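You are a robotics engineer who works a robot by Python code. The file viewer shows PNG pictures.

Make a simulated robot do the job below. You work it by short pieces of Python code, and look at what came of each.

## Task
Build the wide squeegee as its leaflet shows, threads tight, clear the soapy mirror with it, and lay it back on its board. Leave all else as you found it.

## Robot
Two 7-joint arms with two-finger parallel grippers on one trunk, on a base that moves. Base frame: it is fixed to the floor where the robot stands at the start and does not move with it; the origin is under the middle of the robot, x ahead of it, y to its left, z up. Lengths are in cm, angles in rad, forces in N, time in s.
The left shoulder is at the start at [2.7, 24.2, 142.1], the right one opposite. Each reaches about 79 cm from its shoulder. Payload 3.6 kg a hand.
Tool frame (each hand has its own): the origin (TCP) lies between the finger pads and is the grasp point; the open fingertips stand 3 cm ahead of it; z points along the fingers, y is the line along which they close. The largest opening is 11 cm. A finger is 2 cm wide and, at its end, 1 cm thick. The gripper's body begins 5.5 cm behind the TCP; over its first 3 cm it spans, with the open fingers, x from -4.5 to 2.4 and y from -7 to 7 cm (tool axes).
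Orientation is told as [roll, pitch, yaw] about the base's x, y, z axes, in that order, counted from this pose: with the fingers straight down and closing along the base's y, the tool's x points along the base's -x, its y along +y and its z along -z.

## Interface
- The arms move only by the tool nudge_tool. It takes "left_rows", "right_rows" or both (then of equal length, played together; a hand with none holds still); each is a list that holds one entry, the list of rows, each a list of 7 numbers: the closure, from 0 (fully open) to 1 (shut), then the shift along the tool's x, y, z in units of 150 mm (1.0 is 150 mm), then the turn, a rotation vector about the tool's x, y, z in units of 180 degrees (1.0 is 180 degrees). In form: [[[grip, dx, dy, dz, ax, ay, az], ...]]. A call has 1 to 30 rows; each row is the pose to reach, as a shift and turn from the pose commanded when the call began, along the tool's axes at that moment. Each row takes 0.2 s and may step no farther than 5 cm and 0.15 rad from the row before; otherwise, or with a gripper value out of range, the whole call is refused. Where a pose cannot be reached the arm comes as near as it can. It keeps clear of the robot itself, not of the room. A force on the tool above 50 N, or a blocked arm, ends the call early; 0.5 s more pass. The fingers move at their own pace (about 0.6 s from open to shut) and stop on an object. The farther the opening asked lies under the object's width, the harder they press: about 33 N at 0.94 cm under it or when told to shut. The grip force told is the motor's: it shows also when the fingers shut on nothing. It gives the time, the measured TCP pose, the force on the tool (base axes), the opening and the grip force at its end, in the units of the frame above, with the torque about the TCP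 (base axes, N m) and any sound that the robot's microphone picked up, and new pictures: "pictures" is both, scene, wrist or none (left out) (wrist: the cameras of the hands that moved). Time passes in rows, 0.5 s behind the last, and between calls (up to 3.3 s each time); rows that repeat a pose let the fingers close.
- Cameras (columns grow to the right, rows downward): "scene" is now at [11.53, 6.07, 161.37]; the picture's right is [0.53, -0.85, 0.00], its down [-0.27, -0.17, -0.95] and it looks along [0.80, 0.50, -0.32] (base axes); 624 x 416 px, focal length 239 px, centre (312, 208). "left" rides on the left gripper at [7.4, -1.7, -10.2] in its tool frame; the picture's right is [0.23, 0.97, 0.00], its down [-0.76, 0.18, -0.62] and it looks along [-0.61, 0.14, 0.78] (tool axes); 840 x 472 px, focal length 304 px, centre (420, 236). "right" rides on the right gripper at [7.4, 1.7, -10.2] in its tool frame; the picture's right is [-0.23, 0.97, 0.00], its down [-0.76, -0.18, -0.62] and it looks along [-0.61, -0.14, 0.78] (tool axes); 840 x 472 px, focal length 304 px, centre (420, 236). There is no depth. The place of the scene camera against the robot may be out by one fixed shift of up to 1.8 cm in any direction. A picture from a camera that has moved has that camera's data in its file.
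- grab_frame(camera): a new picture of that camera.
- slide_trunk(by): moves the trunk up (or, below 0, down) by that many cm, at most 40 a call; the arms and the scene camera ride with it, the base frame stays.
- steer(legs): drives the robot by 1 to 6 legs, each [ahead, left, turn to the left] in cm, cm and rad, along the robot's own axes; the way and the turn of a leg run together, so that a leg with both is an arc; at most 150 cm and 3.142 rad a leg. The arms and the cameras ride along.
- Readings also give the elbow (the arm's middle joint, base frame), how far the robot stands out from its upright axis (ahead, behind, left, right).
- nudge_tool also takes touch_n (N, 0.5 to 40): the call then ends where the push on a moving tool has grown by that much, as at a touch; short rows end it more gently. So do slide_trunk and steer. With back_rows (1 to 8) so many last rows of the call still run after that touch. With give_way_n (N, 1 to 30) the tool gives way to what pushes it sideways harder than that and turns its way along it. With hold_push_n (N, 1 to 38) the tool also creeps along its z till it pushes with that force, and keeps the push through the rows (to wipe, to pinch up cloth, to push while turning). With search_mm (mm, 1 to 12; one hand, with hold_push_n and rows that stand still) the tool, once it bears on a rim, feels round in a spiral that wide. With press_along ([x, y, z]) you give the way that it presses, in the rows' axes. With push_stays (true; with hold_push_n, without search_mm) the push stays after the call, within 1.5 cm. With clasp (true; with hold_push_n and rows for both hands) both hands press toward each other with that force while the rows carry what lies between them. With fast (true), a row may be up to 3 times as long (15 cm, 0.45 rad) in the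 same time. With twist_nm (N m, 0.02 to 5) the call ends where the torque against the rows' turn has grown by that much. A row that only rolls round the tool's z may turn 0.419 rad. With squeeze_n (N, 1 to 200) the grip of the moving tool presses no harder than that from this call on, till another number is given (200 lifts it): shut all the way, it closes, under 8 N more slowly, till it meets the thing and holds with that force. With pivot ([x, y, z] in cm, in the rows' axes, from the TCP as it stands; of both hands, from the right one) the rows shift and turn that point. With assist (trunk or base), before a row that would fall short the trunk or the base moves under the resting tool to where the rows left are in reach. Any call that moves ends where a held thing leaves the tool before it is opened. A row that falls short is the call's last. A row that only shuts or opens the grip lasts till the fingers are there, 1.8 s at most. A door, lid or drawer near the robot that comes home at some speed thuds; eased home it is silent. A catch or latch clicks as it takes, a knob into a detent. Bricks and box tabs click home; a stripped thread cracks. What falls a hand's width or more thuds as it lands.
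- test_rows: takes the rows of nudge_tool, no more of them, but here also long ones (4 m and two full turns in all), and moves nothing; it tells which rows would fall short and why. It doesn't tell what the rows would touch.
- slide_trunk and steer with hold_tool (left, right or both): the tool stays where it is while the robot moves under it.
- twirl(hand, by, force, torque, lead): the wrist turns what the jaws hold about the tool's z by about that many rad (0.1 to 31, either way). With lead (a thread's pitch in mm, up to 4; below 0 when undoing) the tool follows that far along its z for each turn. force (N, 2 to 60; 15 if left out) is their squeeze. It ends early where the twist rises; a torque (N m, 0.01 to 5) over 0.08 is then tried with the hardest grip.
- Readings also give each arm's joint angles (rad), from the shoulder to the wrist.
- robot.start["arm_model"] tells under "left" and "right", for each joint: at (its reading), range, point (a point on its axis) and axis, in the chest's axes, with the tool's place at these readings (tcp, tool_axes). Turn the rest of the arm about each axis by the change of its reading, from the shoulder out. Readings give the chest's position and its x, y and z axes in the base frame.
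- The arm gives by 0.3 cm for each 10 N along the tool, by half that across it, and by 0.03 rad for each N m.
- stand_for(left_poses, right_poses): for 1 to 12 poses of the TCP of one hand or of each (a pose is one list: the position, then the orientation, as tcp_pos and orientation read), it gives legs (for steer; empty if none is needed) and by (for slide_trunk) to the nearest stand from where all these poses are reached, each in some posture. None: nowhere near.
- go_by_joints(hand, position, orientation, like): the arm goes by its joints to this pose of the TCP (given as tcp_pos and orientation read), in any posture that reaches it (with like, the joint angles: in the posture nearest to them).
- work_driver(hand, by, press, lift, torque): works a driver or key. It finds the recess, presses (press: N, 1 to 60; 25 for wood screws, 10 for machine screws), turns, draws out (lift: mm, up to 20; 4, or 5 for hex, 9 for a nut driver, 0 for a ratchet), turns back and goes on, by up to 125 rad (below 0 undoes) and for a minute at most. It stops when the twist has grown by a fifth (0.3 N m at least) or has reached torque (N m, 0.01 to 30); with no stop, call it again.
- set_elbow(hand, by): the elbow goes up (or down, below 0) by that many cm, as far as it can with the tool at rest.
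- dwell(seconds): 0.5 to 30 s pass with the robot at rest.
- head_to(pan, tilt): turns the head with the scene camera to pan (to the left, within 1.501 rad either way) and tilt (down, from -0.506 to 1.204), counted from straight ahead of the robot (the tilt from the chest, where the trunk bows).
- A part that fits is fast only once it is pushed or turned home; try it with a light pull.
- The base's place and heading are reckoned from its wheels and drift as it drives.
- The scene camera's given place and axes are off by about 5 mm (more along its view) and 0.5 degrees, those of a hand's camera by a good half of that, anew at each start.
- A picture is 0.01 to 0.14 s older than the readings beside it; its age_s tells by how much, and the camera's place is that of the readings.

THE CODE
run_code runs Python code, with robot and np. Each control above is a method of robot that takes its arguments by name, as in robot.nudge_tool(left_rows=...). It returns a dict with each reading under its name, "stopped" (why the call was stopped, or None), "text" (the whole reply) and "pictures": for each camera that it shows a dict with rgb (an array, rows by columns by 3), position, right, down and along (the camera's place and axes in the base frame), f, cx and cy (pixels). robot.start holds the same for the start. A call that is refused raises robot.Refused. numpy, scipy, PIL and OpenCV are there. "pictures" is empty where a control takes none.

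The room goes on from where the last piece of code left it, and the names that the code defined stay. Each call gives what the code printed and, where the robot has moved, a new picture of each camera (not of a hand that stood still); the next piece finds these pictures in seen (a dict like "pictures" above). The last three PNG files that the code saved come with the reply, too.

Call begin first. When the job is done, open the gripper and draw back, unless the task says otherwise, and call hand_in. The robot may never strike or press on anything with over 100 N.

Request:
begin()

```text
The code runs in /workdir/runs/start0.
t: 0.0
left_tcp_pos: [36.69, 39.48, 143.94]
left_orientation: [-0.001, 0.0, 0.001]
left_force: [0.1, 0.1, 0.1]
left_moment: [-0.02, 0.01, 0.0]
left_gripper_width: 10.97
left_finger_force: 0.0
left_joint angles: [-0.143, 2.286, 0.309, 1.761, 2.861, -1.841, 0.929]
left_elbow: [8.83, 47.37, 162.52]
right_tcp_pos: [34.28, 6.83, 143.94]
right_orientation: [0.0, 0.0, -0.002]
right_force: [0.8, 0.2, 1.1]
right_moment: [-0.01, 0.02, -0.01]
right_gripper_width: 11.02
right_finger_force: 0.0
right_joint angles: [2.217, 0.003, -1.621, 1.447, -1.581, 1.958, -2.34]
right_elbow: [27.91, -21.23, 159.99]
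trunk travel left (down, up): [-53.5, 22.8]
robot x, y, heading: [-0.16, 0.05, -0.003]
stands out: [42.6, 27.0, 54.8, 29.5]
chest position: [0.72, 0.05, 142.11]
chest axes: [[0.9998, 0.0, -0.0185], [0.0, 1.0, -0.0002], [0.0185, 0.0002, 0.9998]]
head pan, tilt: [0.56, 0.33]
at 0 s; pictures: scene, right, left
```

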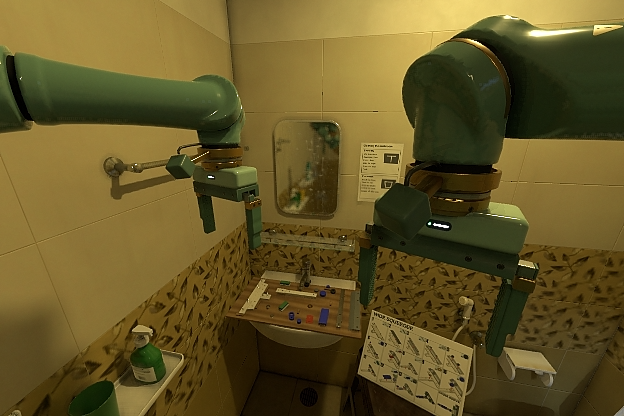

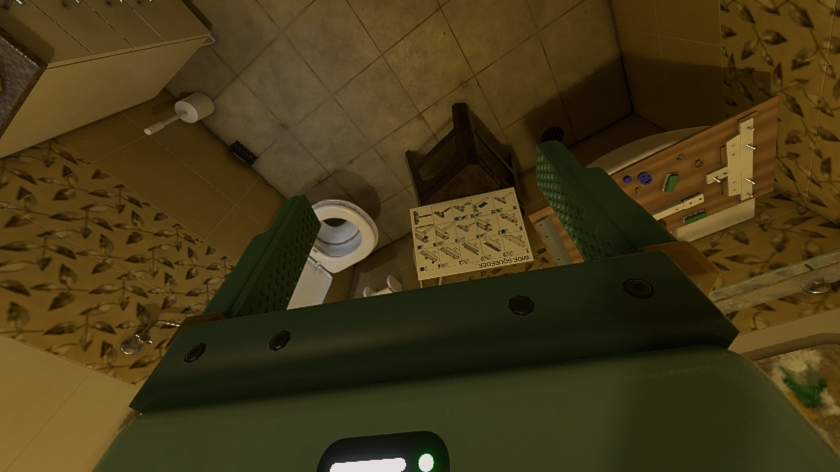

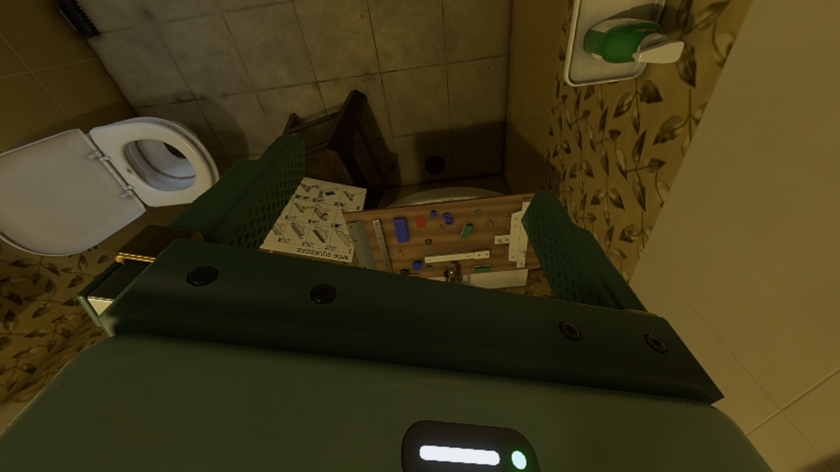

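```python
import numpy as np, cv2, time
from PIL import Image
s=robot.start
for k,v in s.items():
    if k not in('pictures','text'): print(k, v)
for k,p in s['pictures'].items():
    print(k,{a:(b if a!='rgb' else b.shape) for a,b in p.items()})
im=Image.fromarray(s['pictures']['scene']['rgb'])
im.crop((200,100,500,416)).resize((1200,1264),Image.LANCZOS).save('a.png')
```

```text
stopped None
t 0.0
left_tcp_pos [36.69, 39.48, 143.94]
left_orientation [-0.001, 0.0, 0.001]
left_force [0.1, 0.1, 0.1]
left_moment [-0.02, 0.01, 0.0]
left_gripper_width 10.97
left_finger_force 0.0
left_joint angles [-0.143, 2.286, 0.309, 1.761, 2.861, -1.841, 0.929]
left_elbow [8.83, 47.37, 162.52]
right_tcp_pos [34.28, 6.83, 143.94]
right_orientation [0.0, 0.0, -0.002]
right_force [0.8, 0.2, 1.1]
right_moment [-0.01, 0.02, -0.01]
right_gripper_width 11.02
right_finger_force 0.0
right_joint angles [2.217, 0.003, -1.621, 1.447, -1.581, 1.958, -2.34]
right_elbow [27.91, -21.23, 159.99]
trunk travel left (down, up) [-53.5, 22.8]
robot x, y, heading [-0.16, 0.05, -0.003]
stands out [42.6, 27.0, 54.8, 29.5]
chest position [0.72, 0.05, 142.11]
chest axes [[0.9998, 0.0, -0.0185], [0.0, 1.0, -0.0002], [0.0185, 0.0002, 0.9998]]
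head pan, tilt [0.56, 0.33]
arm_model {'left': {'at': [-0.14294, 2.28568, 0.30962, 1.76086, 2.8599, -1.84115, 0.92869], 'range': [[-1.15192, 2.96706], [-0.40143, 2.56563], [-2.56563, 2.56563], [0.03491, 2.51327], [-2.86234, 2.86234], [-2.86234, 2.86234], [-3.00197, 3.00197]], 'point': [[1.95, 17.34, 0.03], [1.95, 24.14, 0.03], [2.82, 31.21, 6.11], [7.7, 47.11, 20.55], [17.17, 46.04, 22.17], [35.59, 39.41, 21.54], [35.69, 39.41, 16.04]], 'axis': [[0.0, -1.0, -0.0002], [0.9898, 0.0, -0.1422], [-0.0932, -0.755, -0.6491], [0.1994, 0.6245, -0.7551], [-0.9403, 0.3388, 0.0319], [-0.7026, -0.5194, 0.4864], [-0.0193, -0.0005, 0.9998]], 'slides': [False, False, False, False, False, False, False], 'tcp': [35.96, 39.42, 2.55], 'tool_axes': [[-0.9998, -0.0009, -0.0193], [-0.0009, 1.0, 0.0005], [0.0193, 0.0005, -0.9998]]}, 'right': {'at': [2.21604, 0.00314, -1.62141, 1.44705, -1.58109, 1.95808, -2.34118], 'range': [[-1.15192, 2.96706], [-0.40143, 2.56563], [-2.56563, 2.56563], [0.03491, 2.51327], [-2.86234, 2.86234], [-2.86234, 2.86234], [-3.00197, 3.00197]], 'point': [[1.95, -17.4, 0.02], [1.95, -24.2, 0.02], [9.43, -24.23, 5.65], [26.97, -21.39, 18.68], [30.48, -12.63, 20.77], [33.05, 6.77, 21.48], [33.14, 6.78, 15.98]], 'axis': [[0.0, -1.0, -0.0002], [0.6016, 0.0002, -0.7988], [0.7988, -0.0033, 0.6016], [-0.6007, 0.0504, 0.7978], [0.1312, 0.9907, 0.0362], [-0.6118, 0.6046, -0.5101], [0.017, 0.001, -0.9999]], 'slides': [False, False, False, False, False, False, False], 'tcp': [33.37, 6.79, 2.48], 'tool_axes': [[-0.9999, 0.0017, -0.017], [0.0016, 1.0, 0.001], [0.017, 0.001, -0.9999]]}}
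scene {'position': array([ 11.53,   6.07, 161.37]), 'right': array([ 0.531 , -0.8474,  0.    ]), 'down': array([-0.2747, -0.1721, -0.946 ]), 'along': array([ 0.8016,  0.5024, -0.3241]), 'f': 238.9, 'cx': 312.0, 'cy': 208.0, 'age_s': 0.024, 'rgb': (416, 624, 3)}
right {'position': array([ 26.81,   8.52, 154.2 ]), 'right': array([ 2.299e-01,  9.732e-01, -2.000e-04]), 'down': array([ 0.7625, -0.1801,  0.6213]), 'along': array([ 0.6046, -0.1431, -0.7835]), 'f': 304.1, 'cx': 420.0, 'cy': 236.0, 'age_s': 0.025, 'rgb': (472, 840, 3)}
left {'position': array([ 29.31,  37.72, 154.31]), 'right': array([-0.2279,  0.9737, -0.0013]), 'down': array([0.7618, 0.1791, 0.6226]), 'along': array([ 0.6064,  0.1408, -0.7826]), 'f': 304.1, 'cx': 420.0, 'cy': 236.0, 'age_s': 0.032, 'rgb': (472, 840, 3)}
at 0 s; pictures: a.png
```

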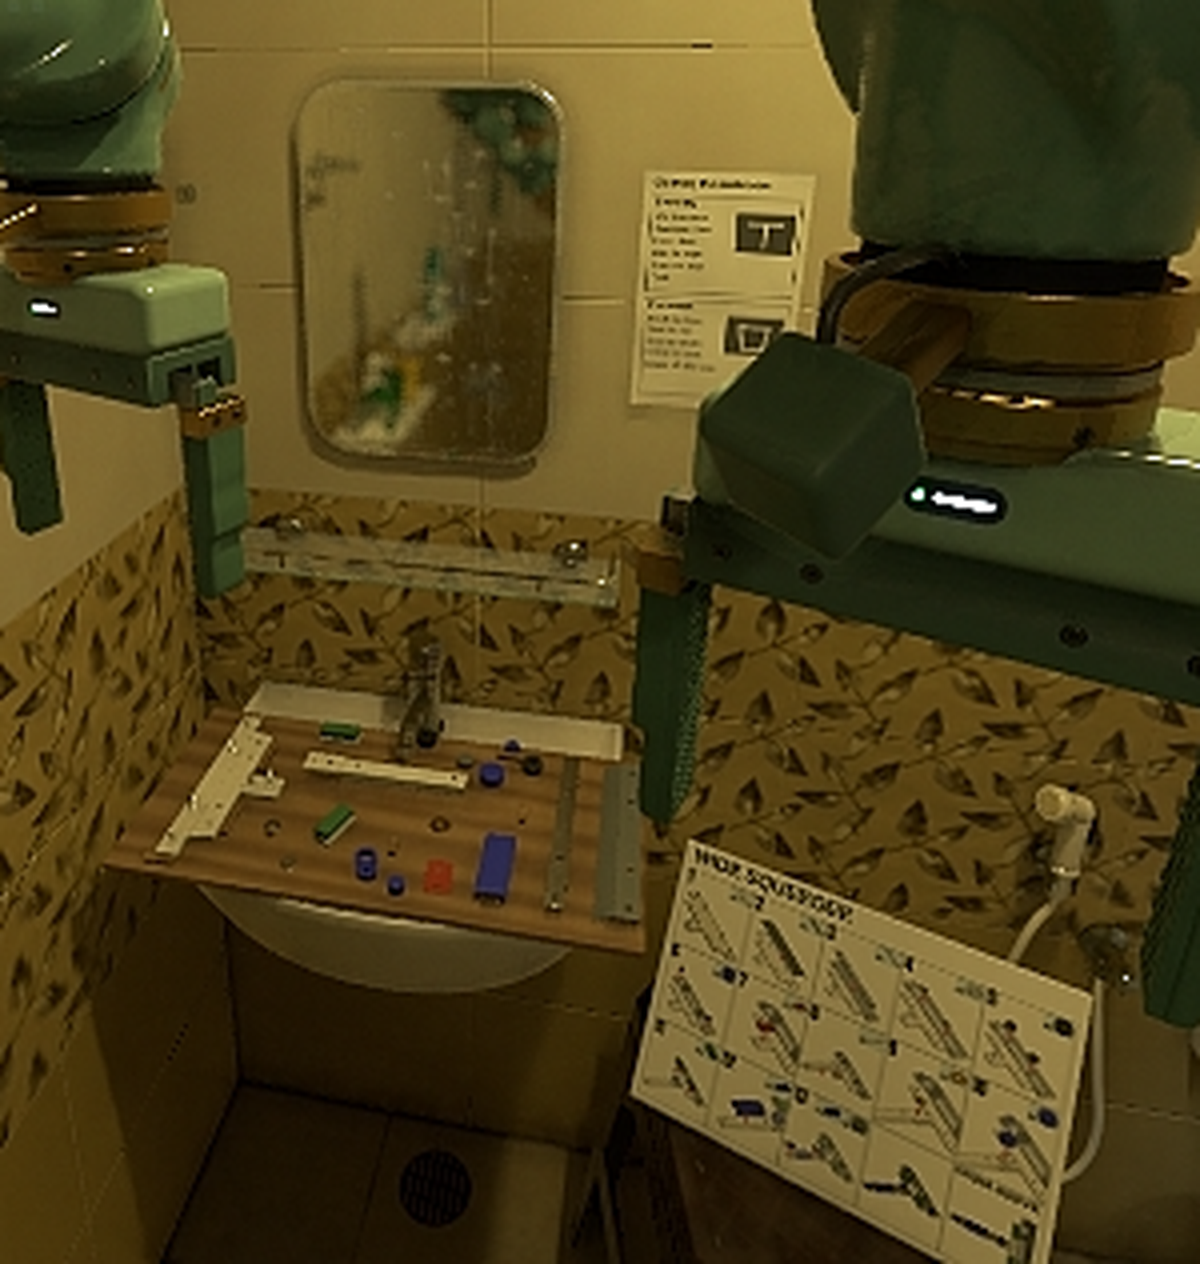

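```python
helpers = r'''
import numpy as np, cv2, time, pickle
from PIL import Image, ImageDraw
from scipy.spatial.transform import Rotation as Rot
np.set_printoptions(precision=3, suppress=True, linewidth=160)
R0=np.diag([-1.,1,-1])
def o2R(o): return Rot.from_euler('xyz',o).as_matrix()@R0
def R2o(R): return Rot.from_matrix(R@R0.T).as_euler('xyz')
def ray(p,u,v):
    d=np.array(p['along'])+np.array(p['right'])*(u-p['cx'])/p['f']+np.array(p['down'])*(v-p['cy'])/p['f']
    return np.array(p['position'],float), d/np.linalg.norm(d)
def onz(p,u,v,z):
    o,d=ray(p,u,v); return o+d*(z-o[2])/d[2]
def onplane(p,u,v,P,n):
    o,d=ray(p,u,v); return o+d*np.dot(np.array(P)-o,n)/np.dot(d,n)
def proj(p,X):
    d=np.array(X,float)-p['position']; z=d@p['along']
    return np.stack([p['cx']+p['f']*(d@p['right'])/z, p['cy']+p['f']*(d@p['down'])/z],-1)
def tri(*obs):
    A=np.zeros((3,3));b=np.zeros(3);rs=[]
    for p,u,v in obs:
        o,d=ray(p,u,v);M=np.eye(3)-np.outer(d,d);A+=M;b+=M@o;rs.append((M,o))
    X=np.linalg.solve(A,b)
    return X,[round(float(np.linalg.norm(M@(X-o))),2) for M,o in rs]
def crop(p,box,k=3,name='a.png',grid=None,gain=1.0):
    a=p['rgb'] if isinstance(p,dict) else p
    if gain!=1: a=np.clip(255*(a/255.)**(1/gain),0,255).astype(np.uint8)
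    im=Image.fromarray(a).crop(box); im=im.resize((int(im.width*k),int(im.height*k)),Image.LANCZOS)
    if grid:
        d=ImageDraw.Draw(im)
        for x in range((box[0]//grid+1)*grid,box[2],grid):
            X=(x+0.5-box[0])*k; d.line([(X,0),(X,8)],fill=(0,255,255)); d.text((X+2,8),str(x),fill=(0,255,255))
        for y in range((box[1]//grid+1)*grid,box[3],grid):
            Y=(y+0.5-box[1])*k; d.line([(0,Y),(8,Y)],fill=(0,255,255)); d.text((10,Y-4),str(y),fill=(0,255,255))
    if name: im.save(name)
    return im
'''
open('h1.py','w').write(helpers); exec(helpers)
S,L,Rr=[s['pictures'][k] for k in('scene','left','right')]
print('board FL',tri((S,226,316),(L,537,194),(Rr,779,97)))
print('board FR',tri((S,361,338),(L,343,212),(Rr,529,213)))
print('leaflet TL',tri((S,372,310),(L,352,263),(Rr,534,260)))
print('leaflet TR',tri((S,473,349),(Rr,419,281)))
print('leaflet BL',tri((S,358,374),(L,366,189),(Rr,514,187)))
print('green',tri((S,283,306),(L,467,231),(Rr,670,182)))
print('faucet',tri((S,306,285),(L,452,272)))
crop(L,(250,150,560,300),4,'b.png')
crop(Rr,(400,80,800,300),3,'c.png')
```

```text
board FL (array([58.527, 74.191, 90.336]), [1.33, 1.23, 0.41])
board FR (array([80.417, 27.394, 84.325]), [0.76, 0.3, 0.62])
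leaflet TL (array([107.457,  31.111,  75.742]), [0.37, 0.14, 0.47])
leaflet TR (array([101.538,  -9.407,  81.907]), [0.18, 0.18])
leaflet BL (array([91.688, 30.625, 50.759]), [0.24, 0.05, 0.27])
green (array([78.653, 63.168, 84.297]), [0.62, 0.02, 0.62])
faucet (array([97.55 , 64.156, 83.245]), [0.64, 0.64])
at 0 s; pictures: b.png, c.png
```

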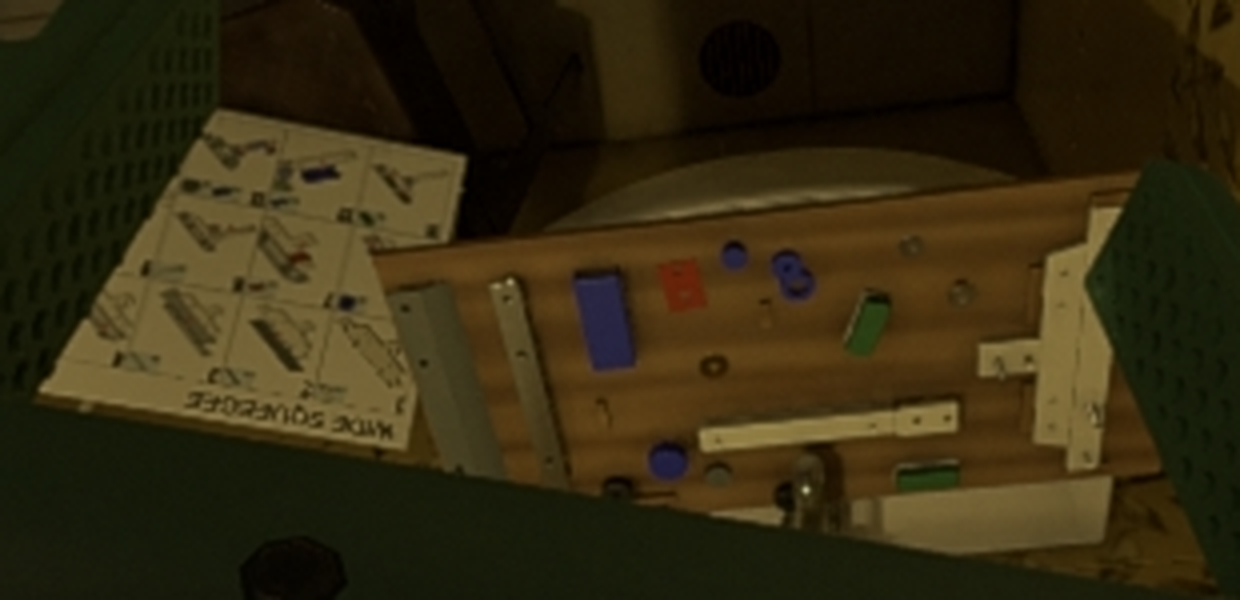

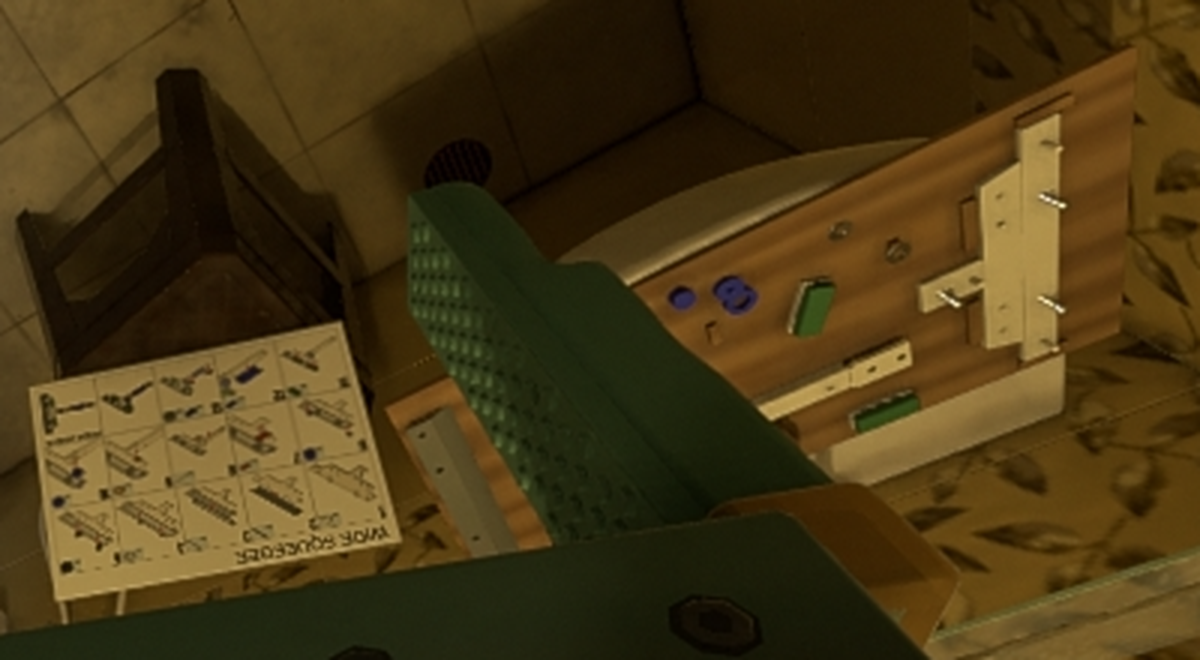

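```python
print('corner floor L',onz(L,504,175,0),'R',onz(Rr,633,113,0), 'S', onz(S,259.5,371,0))
print('left wall floor',onz(L,510,5,0),onz(L,506,100,0))
print('back wall floor',onz(L,400,186,0),onz(Rr,560,147,0), onz(Rr,382,247,0))
print('soap',tri((S,148,365),(L,610,42)))
print('stool feet',onz(Rr,460,104,0),onz(Rr,407,152,0),onz(Rr,512,147,0))
views=[]
for pan,tilt in [(1.3,0.6),(0.0,0.75),(-1.2,0.6)]:
    r=robot.head_to(pan=pan,tilt=tilt); views.append(r['pictures']['scene'])
for i,v in enumerate(views): crop(v,(0,0,624,416),1.6,f'v{i}.png',gain=1.4)
```

```text
corner floor L [ 95.708 101.262   0.   ] R [94.933 99.615  0.   ] S [ 94.33  101.139   0.   ]
left wall floor [24.429 73.71   0.   ] [58.569 86.578  0.   ]
back wall floor [115.828  45.971   0.   ] [104.64   65.644   0.   ] [149.086 -46.438   0.   ]
soap (array([ 27.87 ,  65.829, 102.728]), [0.58, 0.58])
stool feet [71.298 17.756  0.   ] [ 88.83  -13.268   0.   ] [98.846 41.11  -0.   ]
at 5 s; pictures: scene, v0.png, v1.png, v2.png
```

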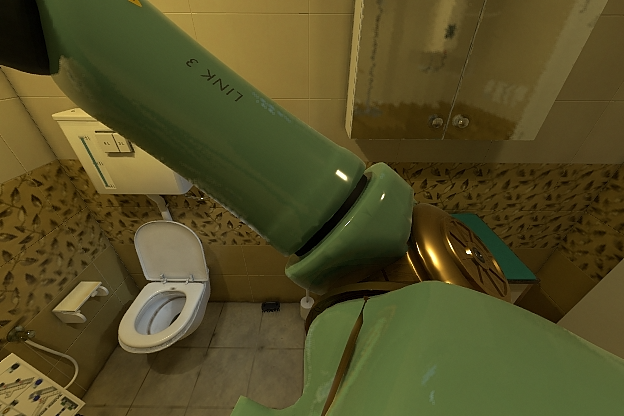

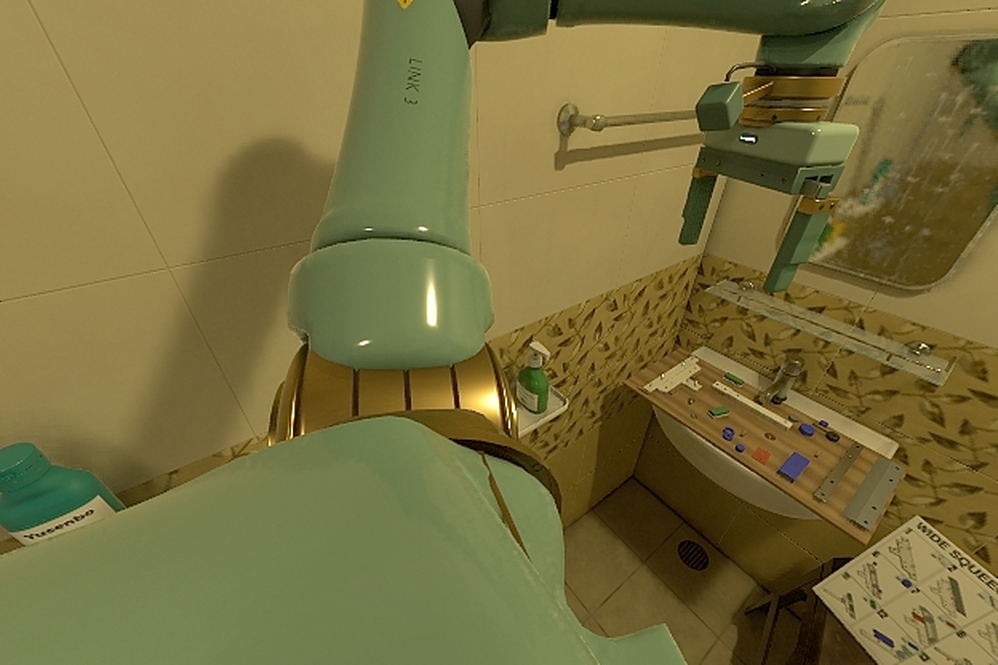

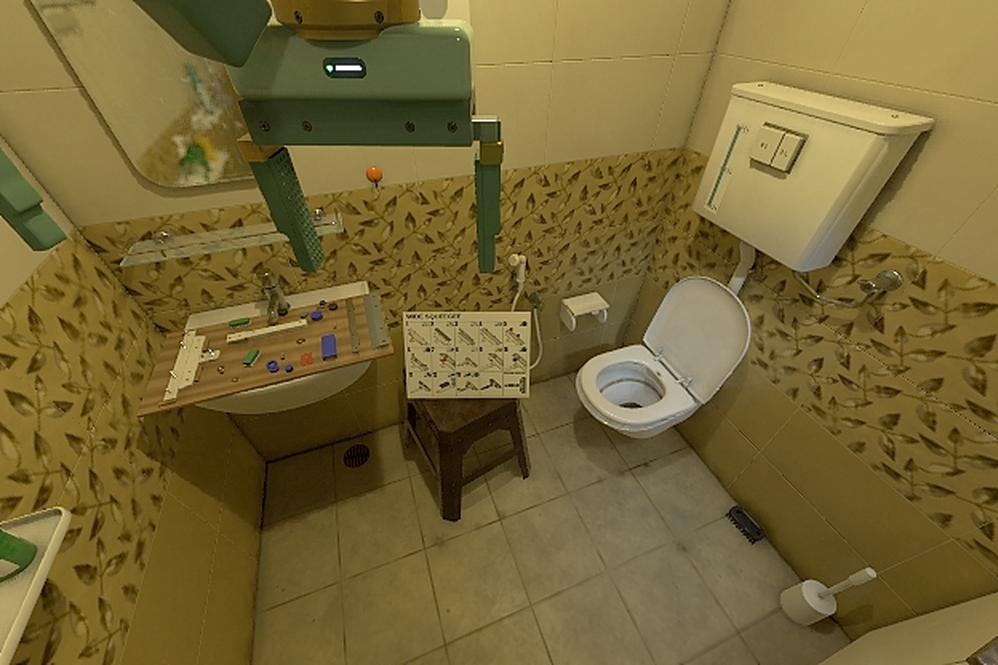

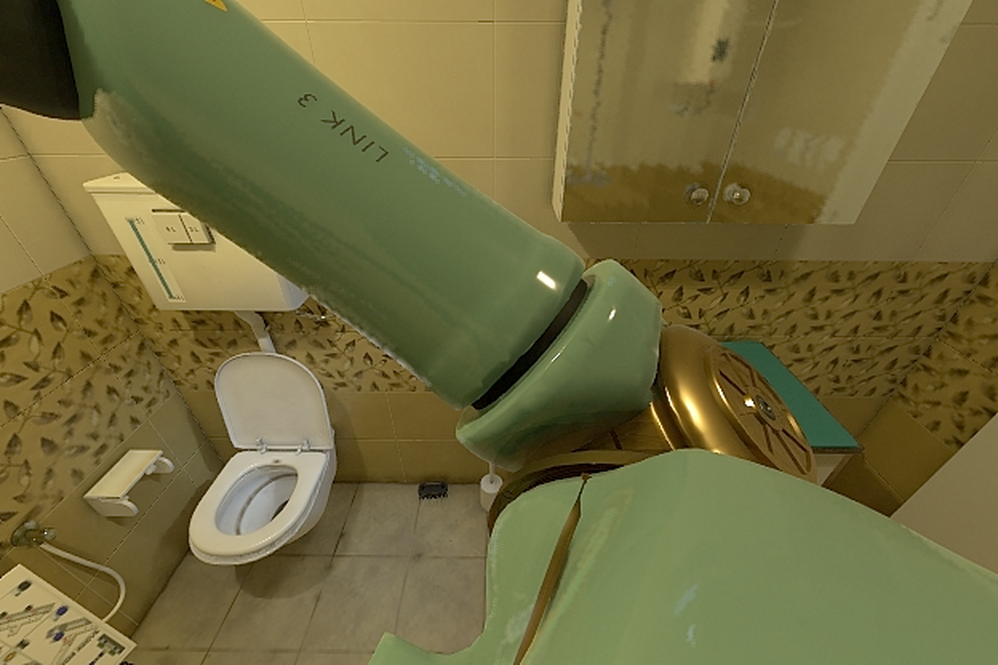

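```python
h2 = r'''
last={}
def upd(r):
    for k,v in r.items():
        if k not in('pictures','text'): last[k]=v
    return r
def brief(r,h=None):
    hs=[h] if h else ['left','right']
    out=f"t={r.get('t')} stop={r.get('stopped')}"
    for x in hs:
        if x+'_tcp_pos' in r:
            out+=f"\n  {x}: p={r[x+'_tcp_pos']} o={r[x+'_orientation']} F={r[x+'_force']} M={r[x+'_moment']} w={r[x+'_gripper_width']} ff={r[x+'_finger_force']} el={r[x+'_elbow']}"
    print(out)
'''
open('h2.py','w').write(h2); exec(h2)
robot.head_to(pan=0,tilt=0.7)
r=robot.steer(legs=[[5,-8,0],[0,0,0.36],[28,0,0]]); upd(r); print(r['text'])
```

```text
t: 12.4
left_tcp_pos: [51.45, 52.08, 143.98]
left_orientation: [0.001, 0.001, 0.366]
left_force: [1.1, 0.1, -1.4]
left_moment: [-0.04, 0.0, 0.01]
left_gripper_width: 10.97
left_finger_force: 0.1
left_joint angles: [-0.143, 2.286, 0.309, 1.761, 2.861, -1.841, 0.929]
left_elbow: [22.71, 49.42, 162.45]
right_tcp_pos: [60.72, 20.76, 143.97]
right_orientation: [0.001, 0.003, 0.363]
right_force: [0.4, -0.4, 0.5]
right_moment: [0.01, 0.04, -0.02]
right_gripper_width: 11.02
right_finger_force: 0.0
right_joint angles: [2.217, 0.003, -1.621, 1.447, -1.581, 1.958, -2.342]
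right_elbow: [64.8, -7.84, 160.29]
trunk travel left (down, up): [-53.5, 22.8]
robot x, y, heading: [31.22, 1.8, 0.363]
stands out: [42.8, 30.4, 54.8, 29.5]
chest position: [31.89, 2.37, 142.17]
chest axes: [[0.9339, 0.3571, -0.0193], [-0.3571, 0.9341, -0.0002], [0.0179, 0.0071, 0.9998]]
head pan, tilt: [0.0, 0.702]
at 12 s; pictures: scene, right, left
```

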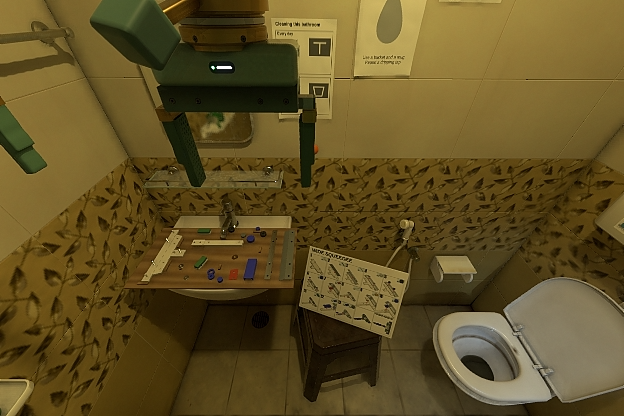

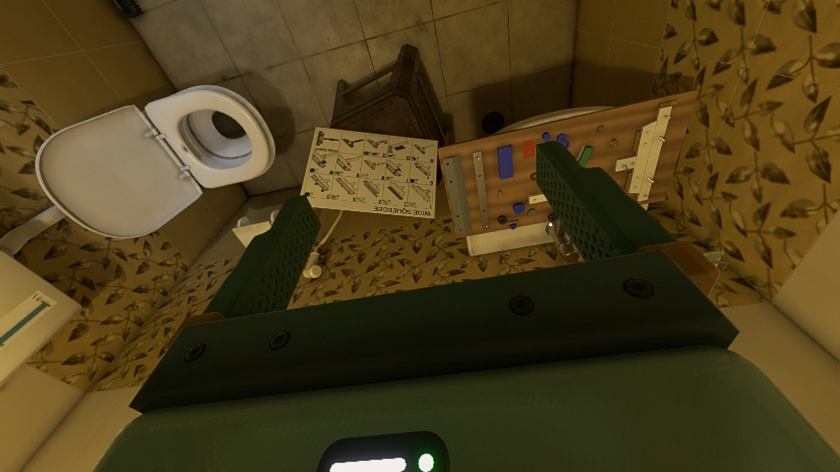

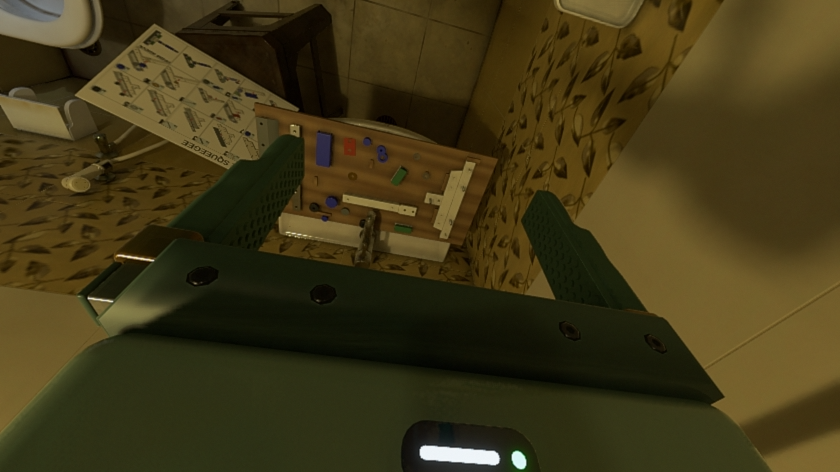

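```python
h3 = r'''
TH=0.363
RW=Rot.from_euler('z',TH).as_matrix()
def Wp(p):
    q=dict(p)
    for k in('position','right','down','along'): q[k]=RW.T@np.array(p[k],float)
    return q
def pose(h,r=None):
    r=r or last
    return RW.T@np.array(r[h+'_tcp_pos']), RW.T@o2R(r[h+'_orientation'])
def force(h,r=None):
    r=r or last
    return RW.T@np.array(r[h+'_force'])
def Rd(yaw=0,pitch=0,roll=0):
    return Rot.from_euler('xyz',[roll,pitch,yaw]).as_matrix()@R0
def brief(r,h=None):
    hs=[h] if h else ['left','right']
    out=f"t={r.get('t')} stop={r.get('stopped')}"
    for k in r:
        if 'sound' in k or 'heard' in k: out+=f" {k}={r[k]}"
    for x in hs:
        if x+'_tcp_pos' in r:
            p,R=pose(x,r)
            out+=f"\n  {x}: p={np.round(p,2)} o={R2o(R)} F={np.round(force(x,r),1)} M={np.round(RW.T@np.array(r[x+'_moment']),2)} w={r[x+'_gripper_width']} ff={r[x+'_finger_force']} el={np.round(RW.T@np.array(r[x+'_elbow']),0)}"
    print(out)
GR={'left':0.,'right':0.}
def w2g(w): return float(np.clip(1-w/11.,0,1))
def mkrows(h,wps,step=4.0,astep=0.13,g=None):
    p0,Rr0=pose(h); rows=[]; pp,Rp=p0,Rr0
    g=GR[h] if g is None else g
    for p,R in wps:
        p=pp if p is None else np.array(p,float); R=Rp if R is None else R
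        rv=Rot.from_matrix(Rp.T@R).as_rotvec()
        n=int(max(1,np.ceil(np.linalg.norm(p-pp)/step-1e-6),np.ceil(np.linalg.norm(rv)/astep-1e-6)))
        for i in range(1,n+1):
            pi=pp+(p-pp)*i/n; Ri=Rp@Rot.from_rotvec(rv*i/n).as_matrix()
            rows.append([g]+list(Rr0.T@(pi-p0)/15)+list(Rot.from_matrix(Rr0.T@Ri).as_rotvec()/np.pi))
        pp,Rp=p,R
    return [[float(x) for x in r] for r in rows]
def test(h,wps):
    rows=mkrows(h,wps,step=30,astep=1.0)
    r=robot.test_rows(**{h+'_rows':[rows]}); print(r['text']); return r
def go(h,p=None,R=None,g=None,step=4.0,astep=0.13,hold=0,quiet=False,**kw):
    if g is not None: GR[h]=g
    rows=mkrows(h,[(p,R)],step,astep)
    while len(rows)+hold>30:
        r=upd(robot.nudge_tool(**{h+'_rows':[rows[:25]]},**kw))
        if r['stopped']: brief(r,h); return r
        rows=mkrows(h,[(p,R)],step,astep)
    rows+= [rows[-1]]*hold
    r=upd(robot.nudge_tool(**{h+'_rows':[rows]},**kw))
    if not quiet or r['stopped']: brief(r,h)
    return r
def grip(h,w,n=1,quiet=False,**kw):
    GR[h]=w2g(w)
    r=upd(robot.nudge_tool(**{h+'_rows':[[[GR[h],0,0,0,0,0,0]]*n]},**kw))
    if not quiet: brief(r,h)
    return r
def cam(c):
    r=robot.grab_frame(camera=c); q=Wp(r['pictures'][c]); 
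    if c!='scene': q['tp'],q['tR']=pose(c)
    return q
def base():
    x,y,a=last['robot x, y, heading']; return np.r_[(RW.T@np.array([x,y,0]))[:2],a-TH]
'''
open('h3.py','w').write(h3); exec(h3)
S0,L0,R0p=Wp(S),Wp(L),Wp(Rr)
S1,L1,R1=[Wp(seen[k]) for k in('scene','left','right')]
print(base())
print('TL',tri((S1,311,246),(R1,435,218),(R0p,534,260)))
print('TR',tri((S1,409,273),(R1,299,205),(L1,77,95)))
print('BL',tri((S1,299,305),(R1,438,141),(R0p,514,187)))
print('BR',tri((S1,391,337),(R1,316,127),(L1,155,24),(R0p,410,209)))
print('board FL',tri((S1,123.5,288),(R1,698,91),(L1,496,159),(R0p,779,97)))
print('board FR',tri((S1,294,288),(R1,439,146),(L1,254,103),(R0p,529,213)))
print('board BR',tri((S1,297,228),(R1,454,237)))
print('board BL',tri((S1,160,228),(L1,461,245),(R1,667,201)))
r=robot.grab_frame(camera='left'); print(r.keys())
```

```text
[29.825 -9.403  0.   ]
TL (array([111.76 ,  -8.804,  75.443]), [0.6, 0.35, 0.66])
TR (array([ 97.018, -47.222,  76.491]), [0.56, 0.27, 0.44])
BL (array([97.146, -3.529, 50.57 ]), [0.91, 0.14, 0.81])
BR (array([ 83.38 , -43.163,  49.405]), [1.01, 0.28, 0.23, 0.69])
board FL (array([85.833, 53.65 , 84.413]), [0.84, 0.29, 0.26, 0.77])
board FR (array([86.289, -2.891, 82.64 ]), [0.87, 0.49, 0.18, 0.68])
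board BR (array([106.855,  -3.207,  92.347]), [0.05, 0.05])
board BL (array([112.118,  53.206,  86.805]), [0.77, 0.13, 0.87])
dict_keys(['stopped', 'text', 'taken', 'pictures'])
at 12 s; pictures: none, as the robot has not moved
```

```python
for u,v in [(272,18),(337,18),(333,118),(280,118)]: print(onplane(S1,u,v,(124.5,0,0),(1,0,0)))
brief(last)
test('right',[((75,-12,138),Rd(0.2,-0.8)),((97,-8,135),Rd(0.2,-1.45))])
```

```text
[124.5     1.869 154.785]
[124.5   -15.703 154.789]
[124.5   -16.152 127.938]
[124.5     2.026 127.925]
t=12.4 stop=None
  left: p=[ 66.59  30.42 143.98] o=[0.001 0.001 0.003] F=[ 1.1 -0.3 -1.4] M=[-0.04  0.01  0.01] w=10.97 ff=0.1 el=[ 39.  38. 162.]
  right: p=[ 64.13  -2.15 143.97] o=[ 0.001  0.003 -0.   ] F=[ 0.2 -0.5  0.5] M=[ 0.02  0.03 -0.02] w=11.02 ff=0.0 el=[ 58. -30. 160.]
right hand would fall short: row 2 (row 2: joint 3, 5 at its end (1 is at the shoulder); short by 5.2 cm and 0.157 rad; another posture of the arm reaches the last pose; with assist the robot looks for a place from which the rows are in reach)
at 12 s; pictures: scene
```

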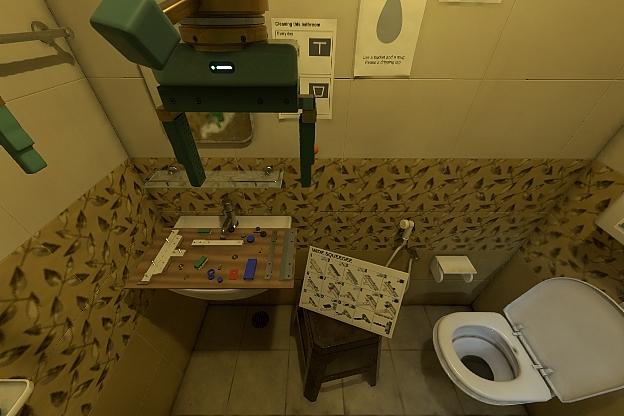

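```python
h4 = r'''
from scipy.optimize import least_squares
AM=robot.start['arm_model']
def chest():
    return RW.T@np.array(last['chest position']), RW.T@np.array(last['chest axes']).T
def fk_c(h,q):
    m=AM[h]; R=np.eye(3); t=np.zeros(3); pts=[]; axs=[]
    for i in range(7):
        a=np.array(m['axis'][i]); a=a/np.linalg.norm(a); P=np.array(m['point'][i])
        pts.append(R@P+t); axs.append(R@a)
        th=q[i]-m['at'][i]; K=np.array([[0,-a[2],a[1]],[a[2],0,-a[0]],[-a[1],a[0],0]])
        Ri=np.eye(3)+np.sin(th)*K+(1-np.cos(th))*K@K
        t=t+R@(P-Ri@P); R=R@Ri
    return R@np.array(m['tcp'])+t, R@np.array(m['tool_axes']).T, np.array(pts), np.array(axs)
def fk(h,q,ch=None):
    c,C=ch or chest(); p,R,pts,ax=fk_c(h,q)
    return c+C@p, C@R, c+pts@C.T
def ik(h,p,R,q0,ch=None,it=60):
    c,C=ch or chest(); pc=C.T@(np.array(p,float)-c); Rc=C.T@R
    lo,hi=np.array(AM[h]['range']).T; q=np.clip(np.array(q0,float),lo,hi)
    for _ in range(it):
        pp,RR,pts,ax=fk_c(h,q)
        e=np.r_[(pc-pp)/30,Rot.from_matrix(Rc@RR.T).as_rotvec()]
        if np.linalg.norm(e)<2e-4: break
        J=np.vstack([np.cross(ax,pp-pts).T/30,ax.T])
        dq=J.T@np.linalg.solve(J@J.T+1e-3*np.eye(6),e)
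        m=np.abs(dq).max()
        if m>0.4: dq*=0.4/m
        q=np.clip(q+dq,lo+0.02,hi-0.02)
    return q,float(np.linalg.norm(e))
def iks(h,p,R,n=40,ch=None,seed=0):
    lo,hi=np.array(AM[h]['range']).T; rg=np.random.default_rng(seed); out=[]
    for i in range(n):
        q,e=ik(h,p,R,lo+(hi-lo)*rg.random(7),ch)
        if e<2e-3: out.append((float(np.minimum(q-lo,hi-q).min()),q,fk(h,q,ch)[2][3]))
    out.sort(key=lambda x:-x[0]); return out
def Q(h): return np.array(last[h+'_joint angles'])
def gj(h,p,R,like=None):
    kw={} if like is None else {'like':[float(x) for x in like]}
    r=upd(robot.go_by_joints(hand=h,position=[float(x) for x in RW@np.array(p,float)],orientation=[float(x) for x in R2o(RW@R)],**kw)); brief(r,h); print('  q',Q(h)); return r
'''
open('h4.py','w').write(h4); exec(h4)
for h in('left','right'): print(fk(h,Q(h))[0],pose(h)[0],fk(h,Q(h))[2][3])
print(np.array(AM['right']['range']).T)
for m,q,e in iks('right',(98,-12,138),Rd(0.2,-1.45))[:8]: print(round(m,2),q,e.round())
print()
for m,q,e in iks('right',(80,-20,110),Rd(0,-0.3))[:8]: print(round(m,2),q,e.round())
```

```text
[ 66.56   30.381 144.003] [ 66.59   30.417 143.98 ] [ 38.649  38.021 162.563]
[ 64.039  -2.231 144.043] [ 64.135  -2.153 143.97 ] [ 58.006 -30.429 160.355]
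[[-1.152 -0.401 -2.566  0.035 -2.862 -2.862 -3.002]
 [ 2.967  2.566  2.566  2.513  2.862  2.862  3.002]]
0.69 [ 1.694  0.286 -1.793  1.376  0.421 -1.006  1.958] [ 63. -39. 145.]
0.57 [ 1.146  0.168 -0.924  1.376  0.233 -1.046  1.196] [ 62. -36. 130.]
0.57 [ 1.144  0.166 -0.921  1.376  0.232 -1.045  1.193] [ 62. -36. 130.]
0.51 [ 1.081  0.113 -0.806  1.376  0.2   -1.039  1.078] [ 61. -35. 129.]
0.21 [ 2.03   0.102 -2.358  1.376  0.487 -0.906  2.477] [ 62. -34. 154.]
0.13 [ 0.863 -0.272 -0.233  1.376  0.035 -0.951  0.421] [ 57. -24. 124.]
0.08 [ 1.08   0.112 -0.804  1.376  2.785  1.038 -2.623] [ 61. -35. 129.]
0.07 [ 2.099  0.023 -2.498  1.376  0.492 -0.872  2.625] [ 61. -32. 155.]

0.82 [ 0.983  0.42  -1.174  1.602  1.358 -1.862  1.62 ] [ 58. -44. 126.]
0.82 [ 0.977  0.418 -1.165  1.602  1.355 -1.869  1.618] [ 58. -43. 126.]
0.8 [ 0.938  0.401 -1.108  1.602  1.337 -1.909  1.606] [ 57. -43. 125.]
0.54 [ 1.523  0.43  -1.93   1.602 -2.324  1.291 -2.169] [ 62. -44. 139.]
0.42 [ 0.558  0.018 -0.45   1.602  0.948 -2.277  1.292] [ 51. -33. 117.]
0.28 [ 1.294  0.471 -1.609  1.602 -2.581  1.544 -2.373] [ 61. -45. 134.]
0.23 [ 1.252  0.472 -1.551  1.602 -2.629  1.588 -2.413] [ 60. -45. 133.]
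0.11 [ 1.149  0.463 -1.408  1.602 -2.75   1.693 -2.516] [ 59. -45. 130.]
at 12 s; pictures: none, as the robot has not moved
```

```python
gj('right',(98,-12,138),Rd(0.2,-1.45),like=[1.694,0.286,-1.793,1.376,0.421,-1.006,1.958])
A=cam('right')
im=Image.fromarray(A['rgb']).rotate(180); im.crop((200,100,840,472)).resize((1600,930),Image.LANCZOS).save('a.png')
```

```text
t=17.0 stop=None
  right: p=[ 98.02 -12.05 138.03] o=[ 0.021 -1.449  0.176] F=[0.5 0.  0.6] M=[0.01 0.02 0.  ] w=11.02 ff=0.0 el=[ 63. -40. 143.]
  q [ 1.627  0.298 -1.679  1.375  0.412 -1.019  1.859]
at 17 s; pictures: scene, right, a.png
```

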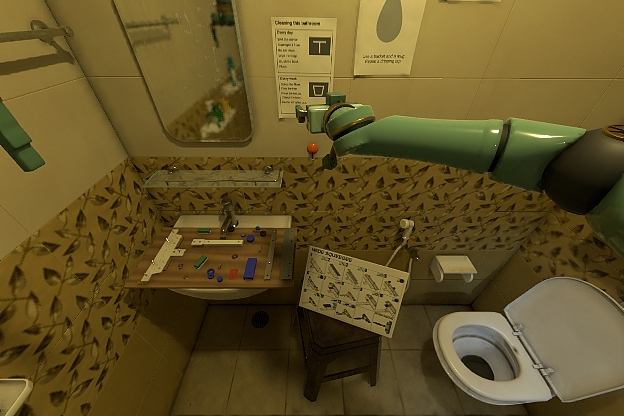

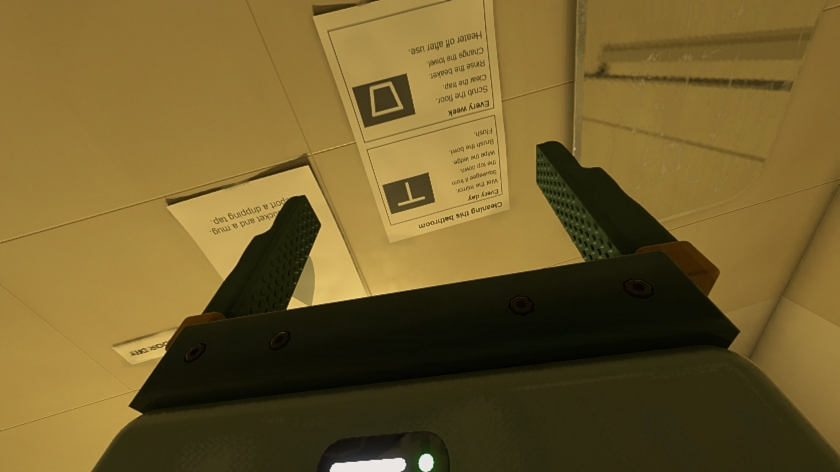

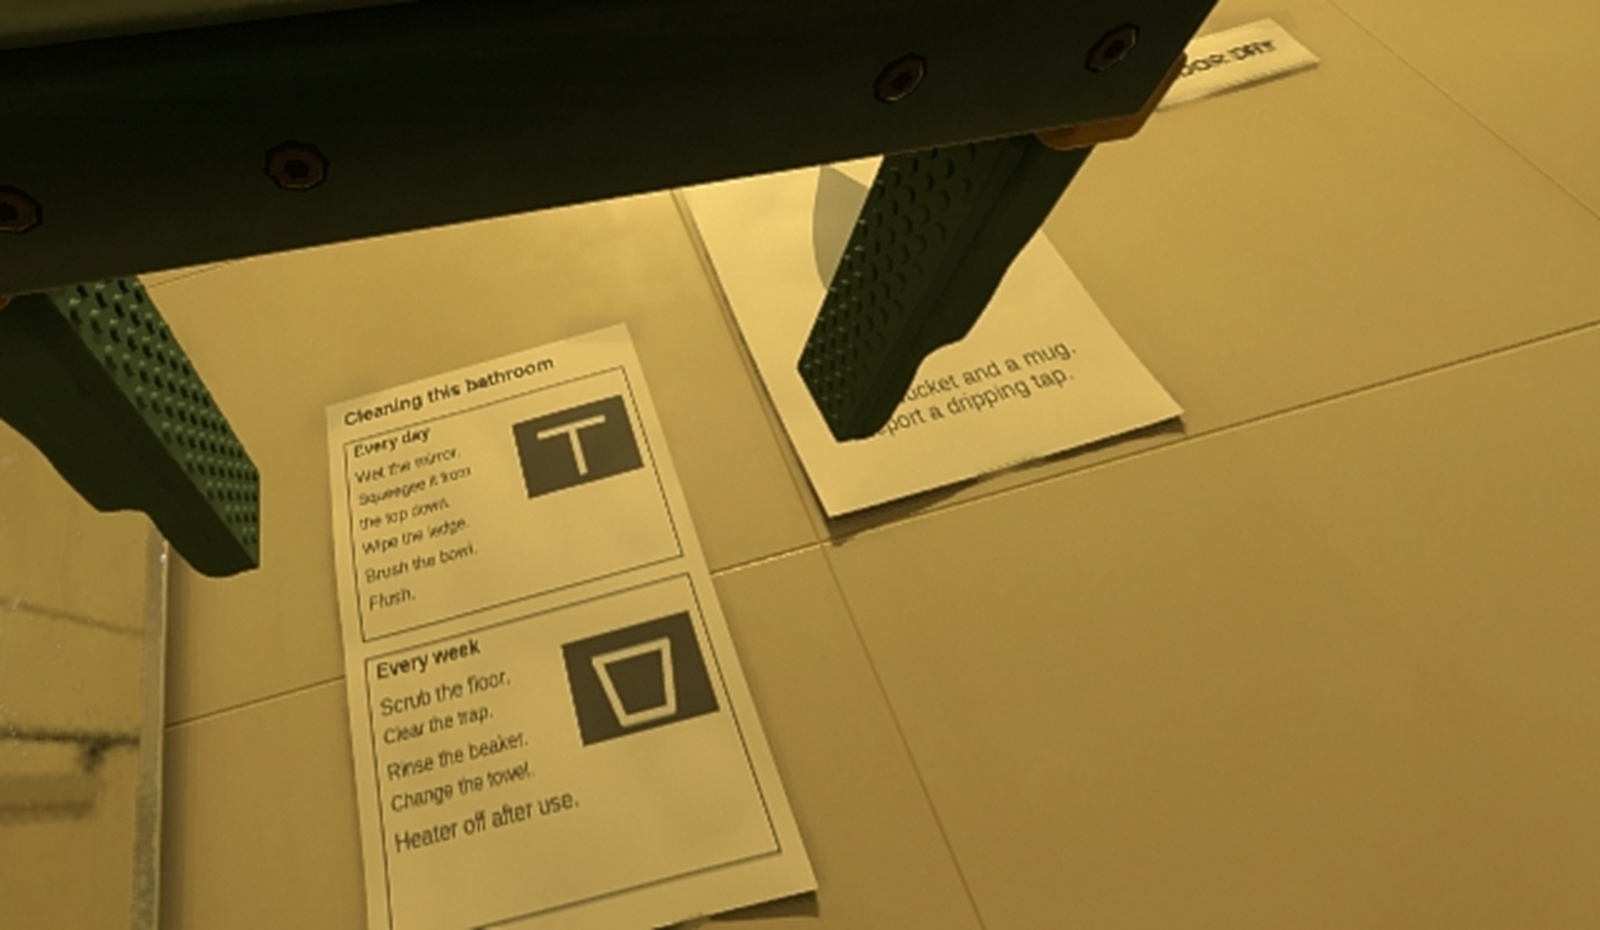

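```python
r=upd(robot.head_to(pan=0.35,tilt=0.15)); M0=Wp(r['pictures']['scene'])
crop(M0,(212,100,412,320),5,'a.png',grid=20)
go('right',(80,-22,125),Rd(0,-0.9))
r=upd(robot.slide_trunk(by=-32)); brief(r)
r=upd(robot.head_to(pan=0.0,tilt=0.6))
```

```text
t=20.3 stop=None
  right: p=[ 79.91 -21.89 125.04] o=[-0.    -0.9    0.004] F=[-0.1  0.3  0.3] M=[-0.   -0.01  0.01] w=11.02 ff=0.1 el=[ 59. -50. 141.]
t=24.8 stop=None
  left: p=[ 71.07  30.47 107.78] o=[0.001 0.128 0.002] F=[-0.3  0.2 -0.1] M=[-0.02  0.01  0.01] w=10.97 ff=0.0 el=[ 46.  40. 128.]
  right: p=[ 79.98 -21.97  93.07] o=[ 0.002 -0.9   -0.002] F=[ 0.4 -0.4 -0.3] M=[-0.    0.02  0.04] w=11.02 ff=0.0 el=[ 62. -49.  94.]
at 26 s; pictures: scene, right, left, a.png
```

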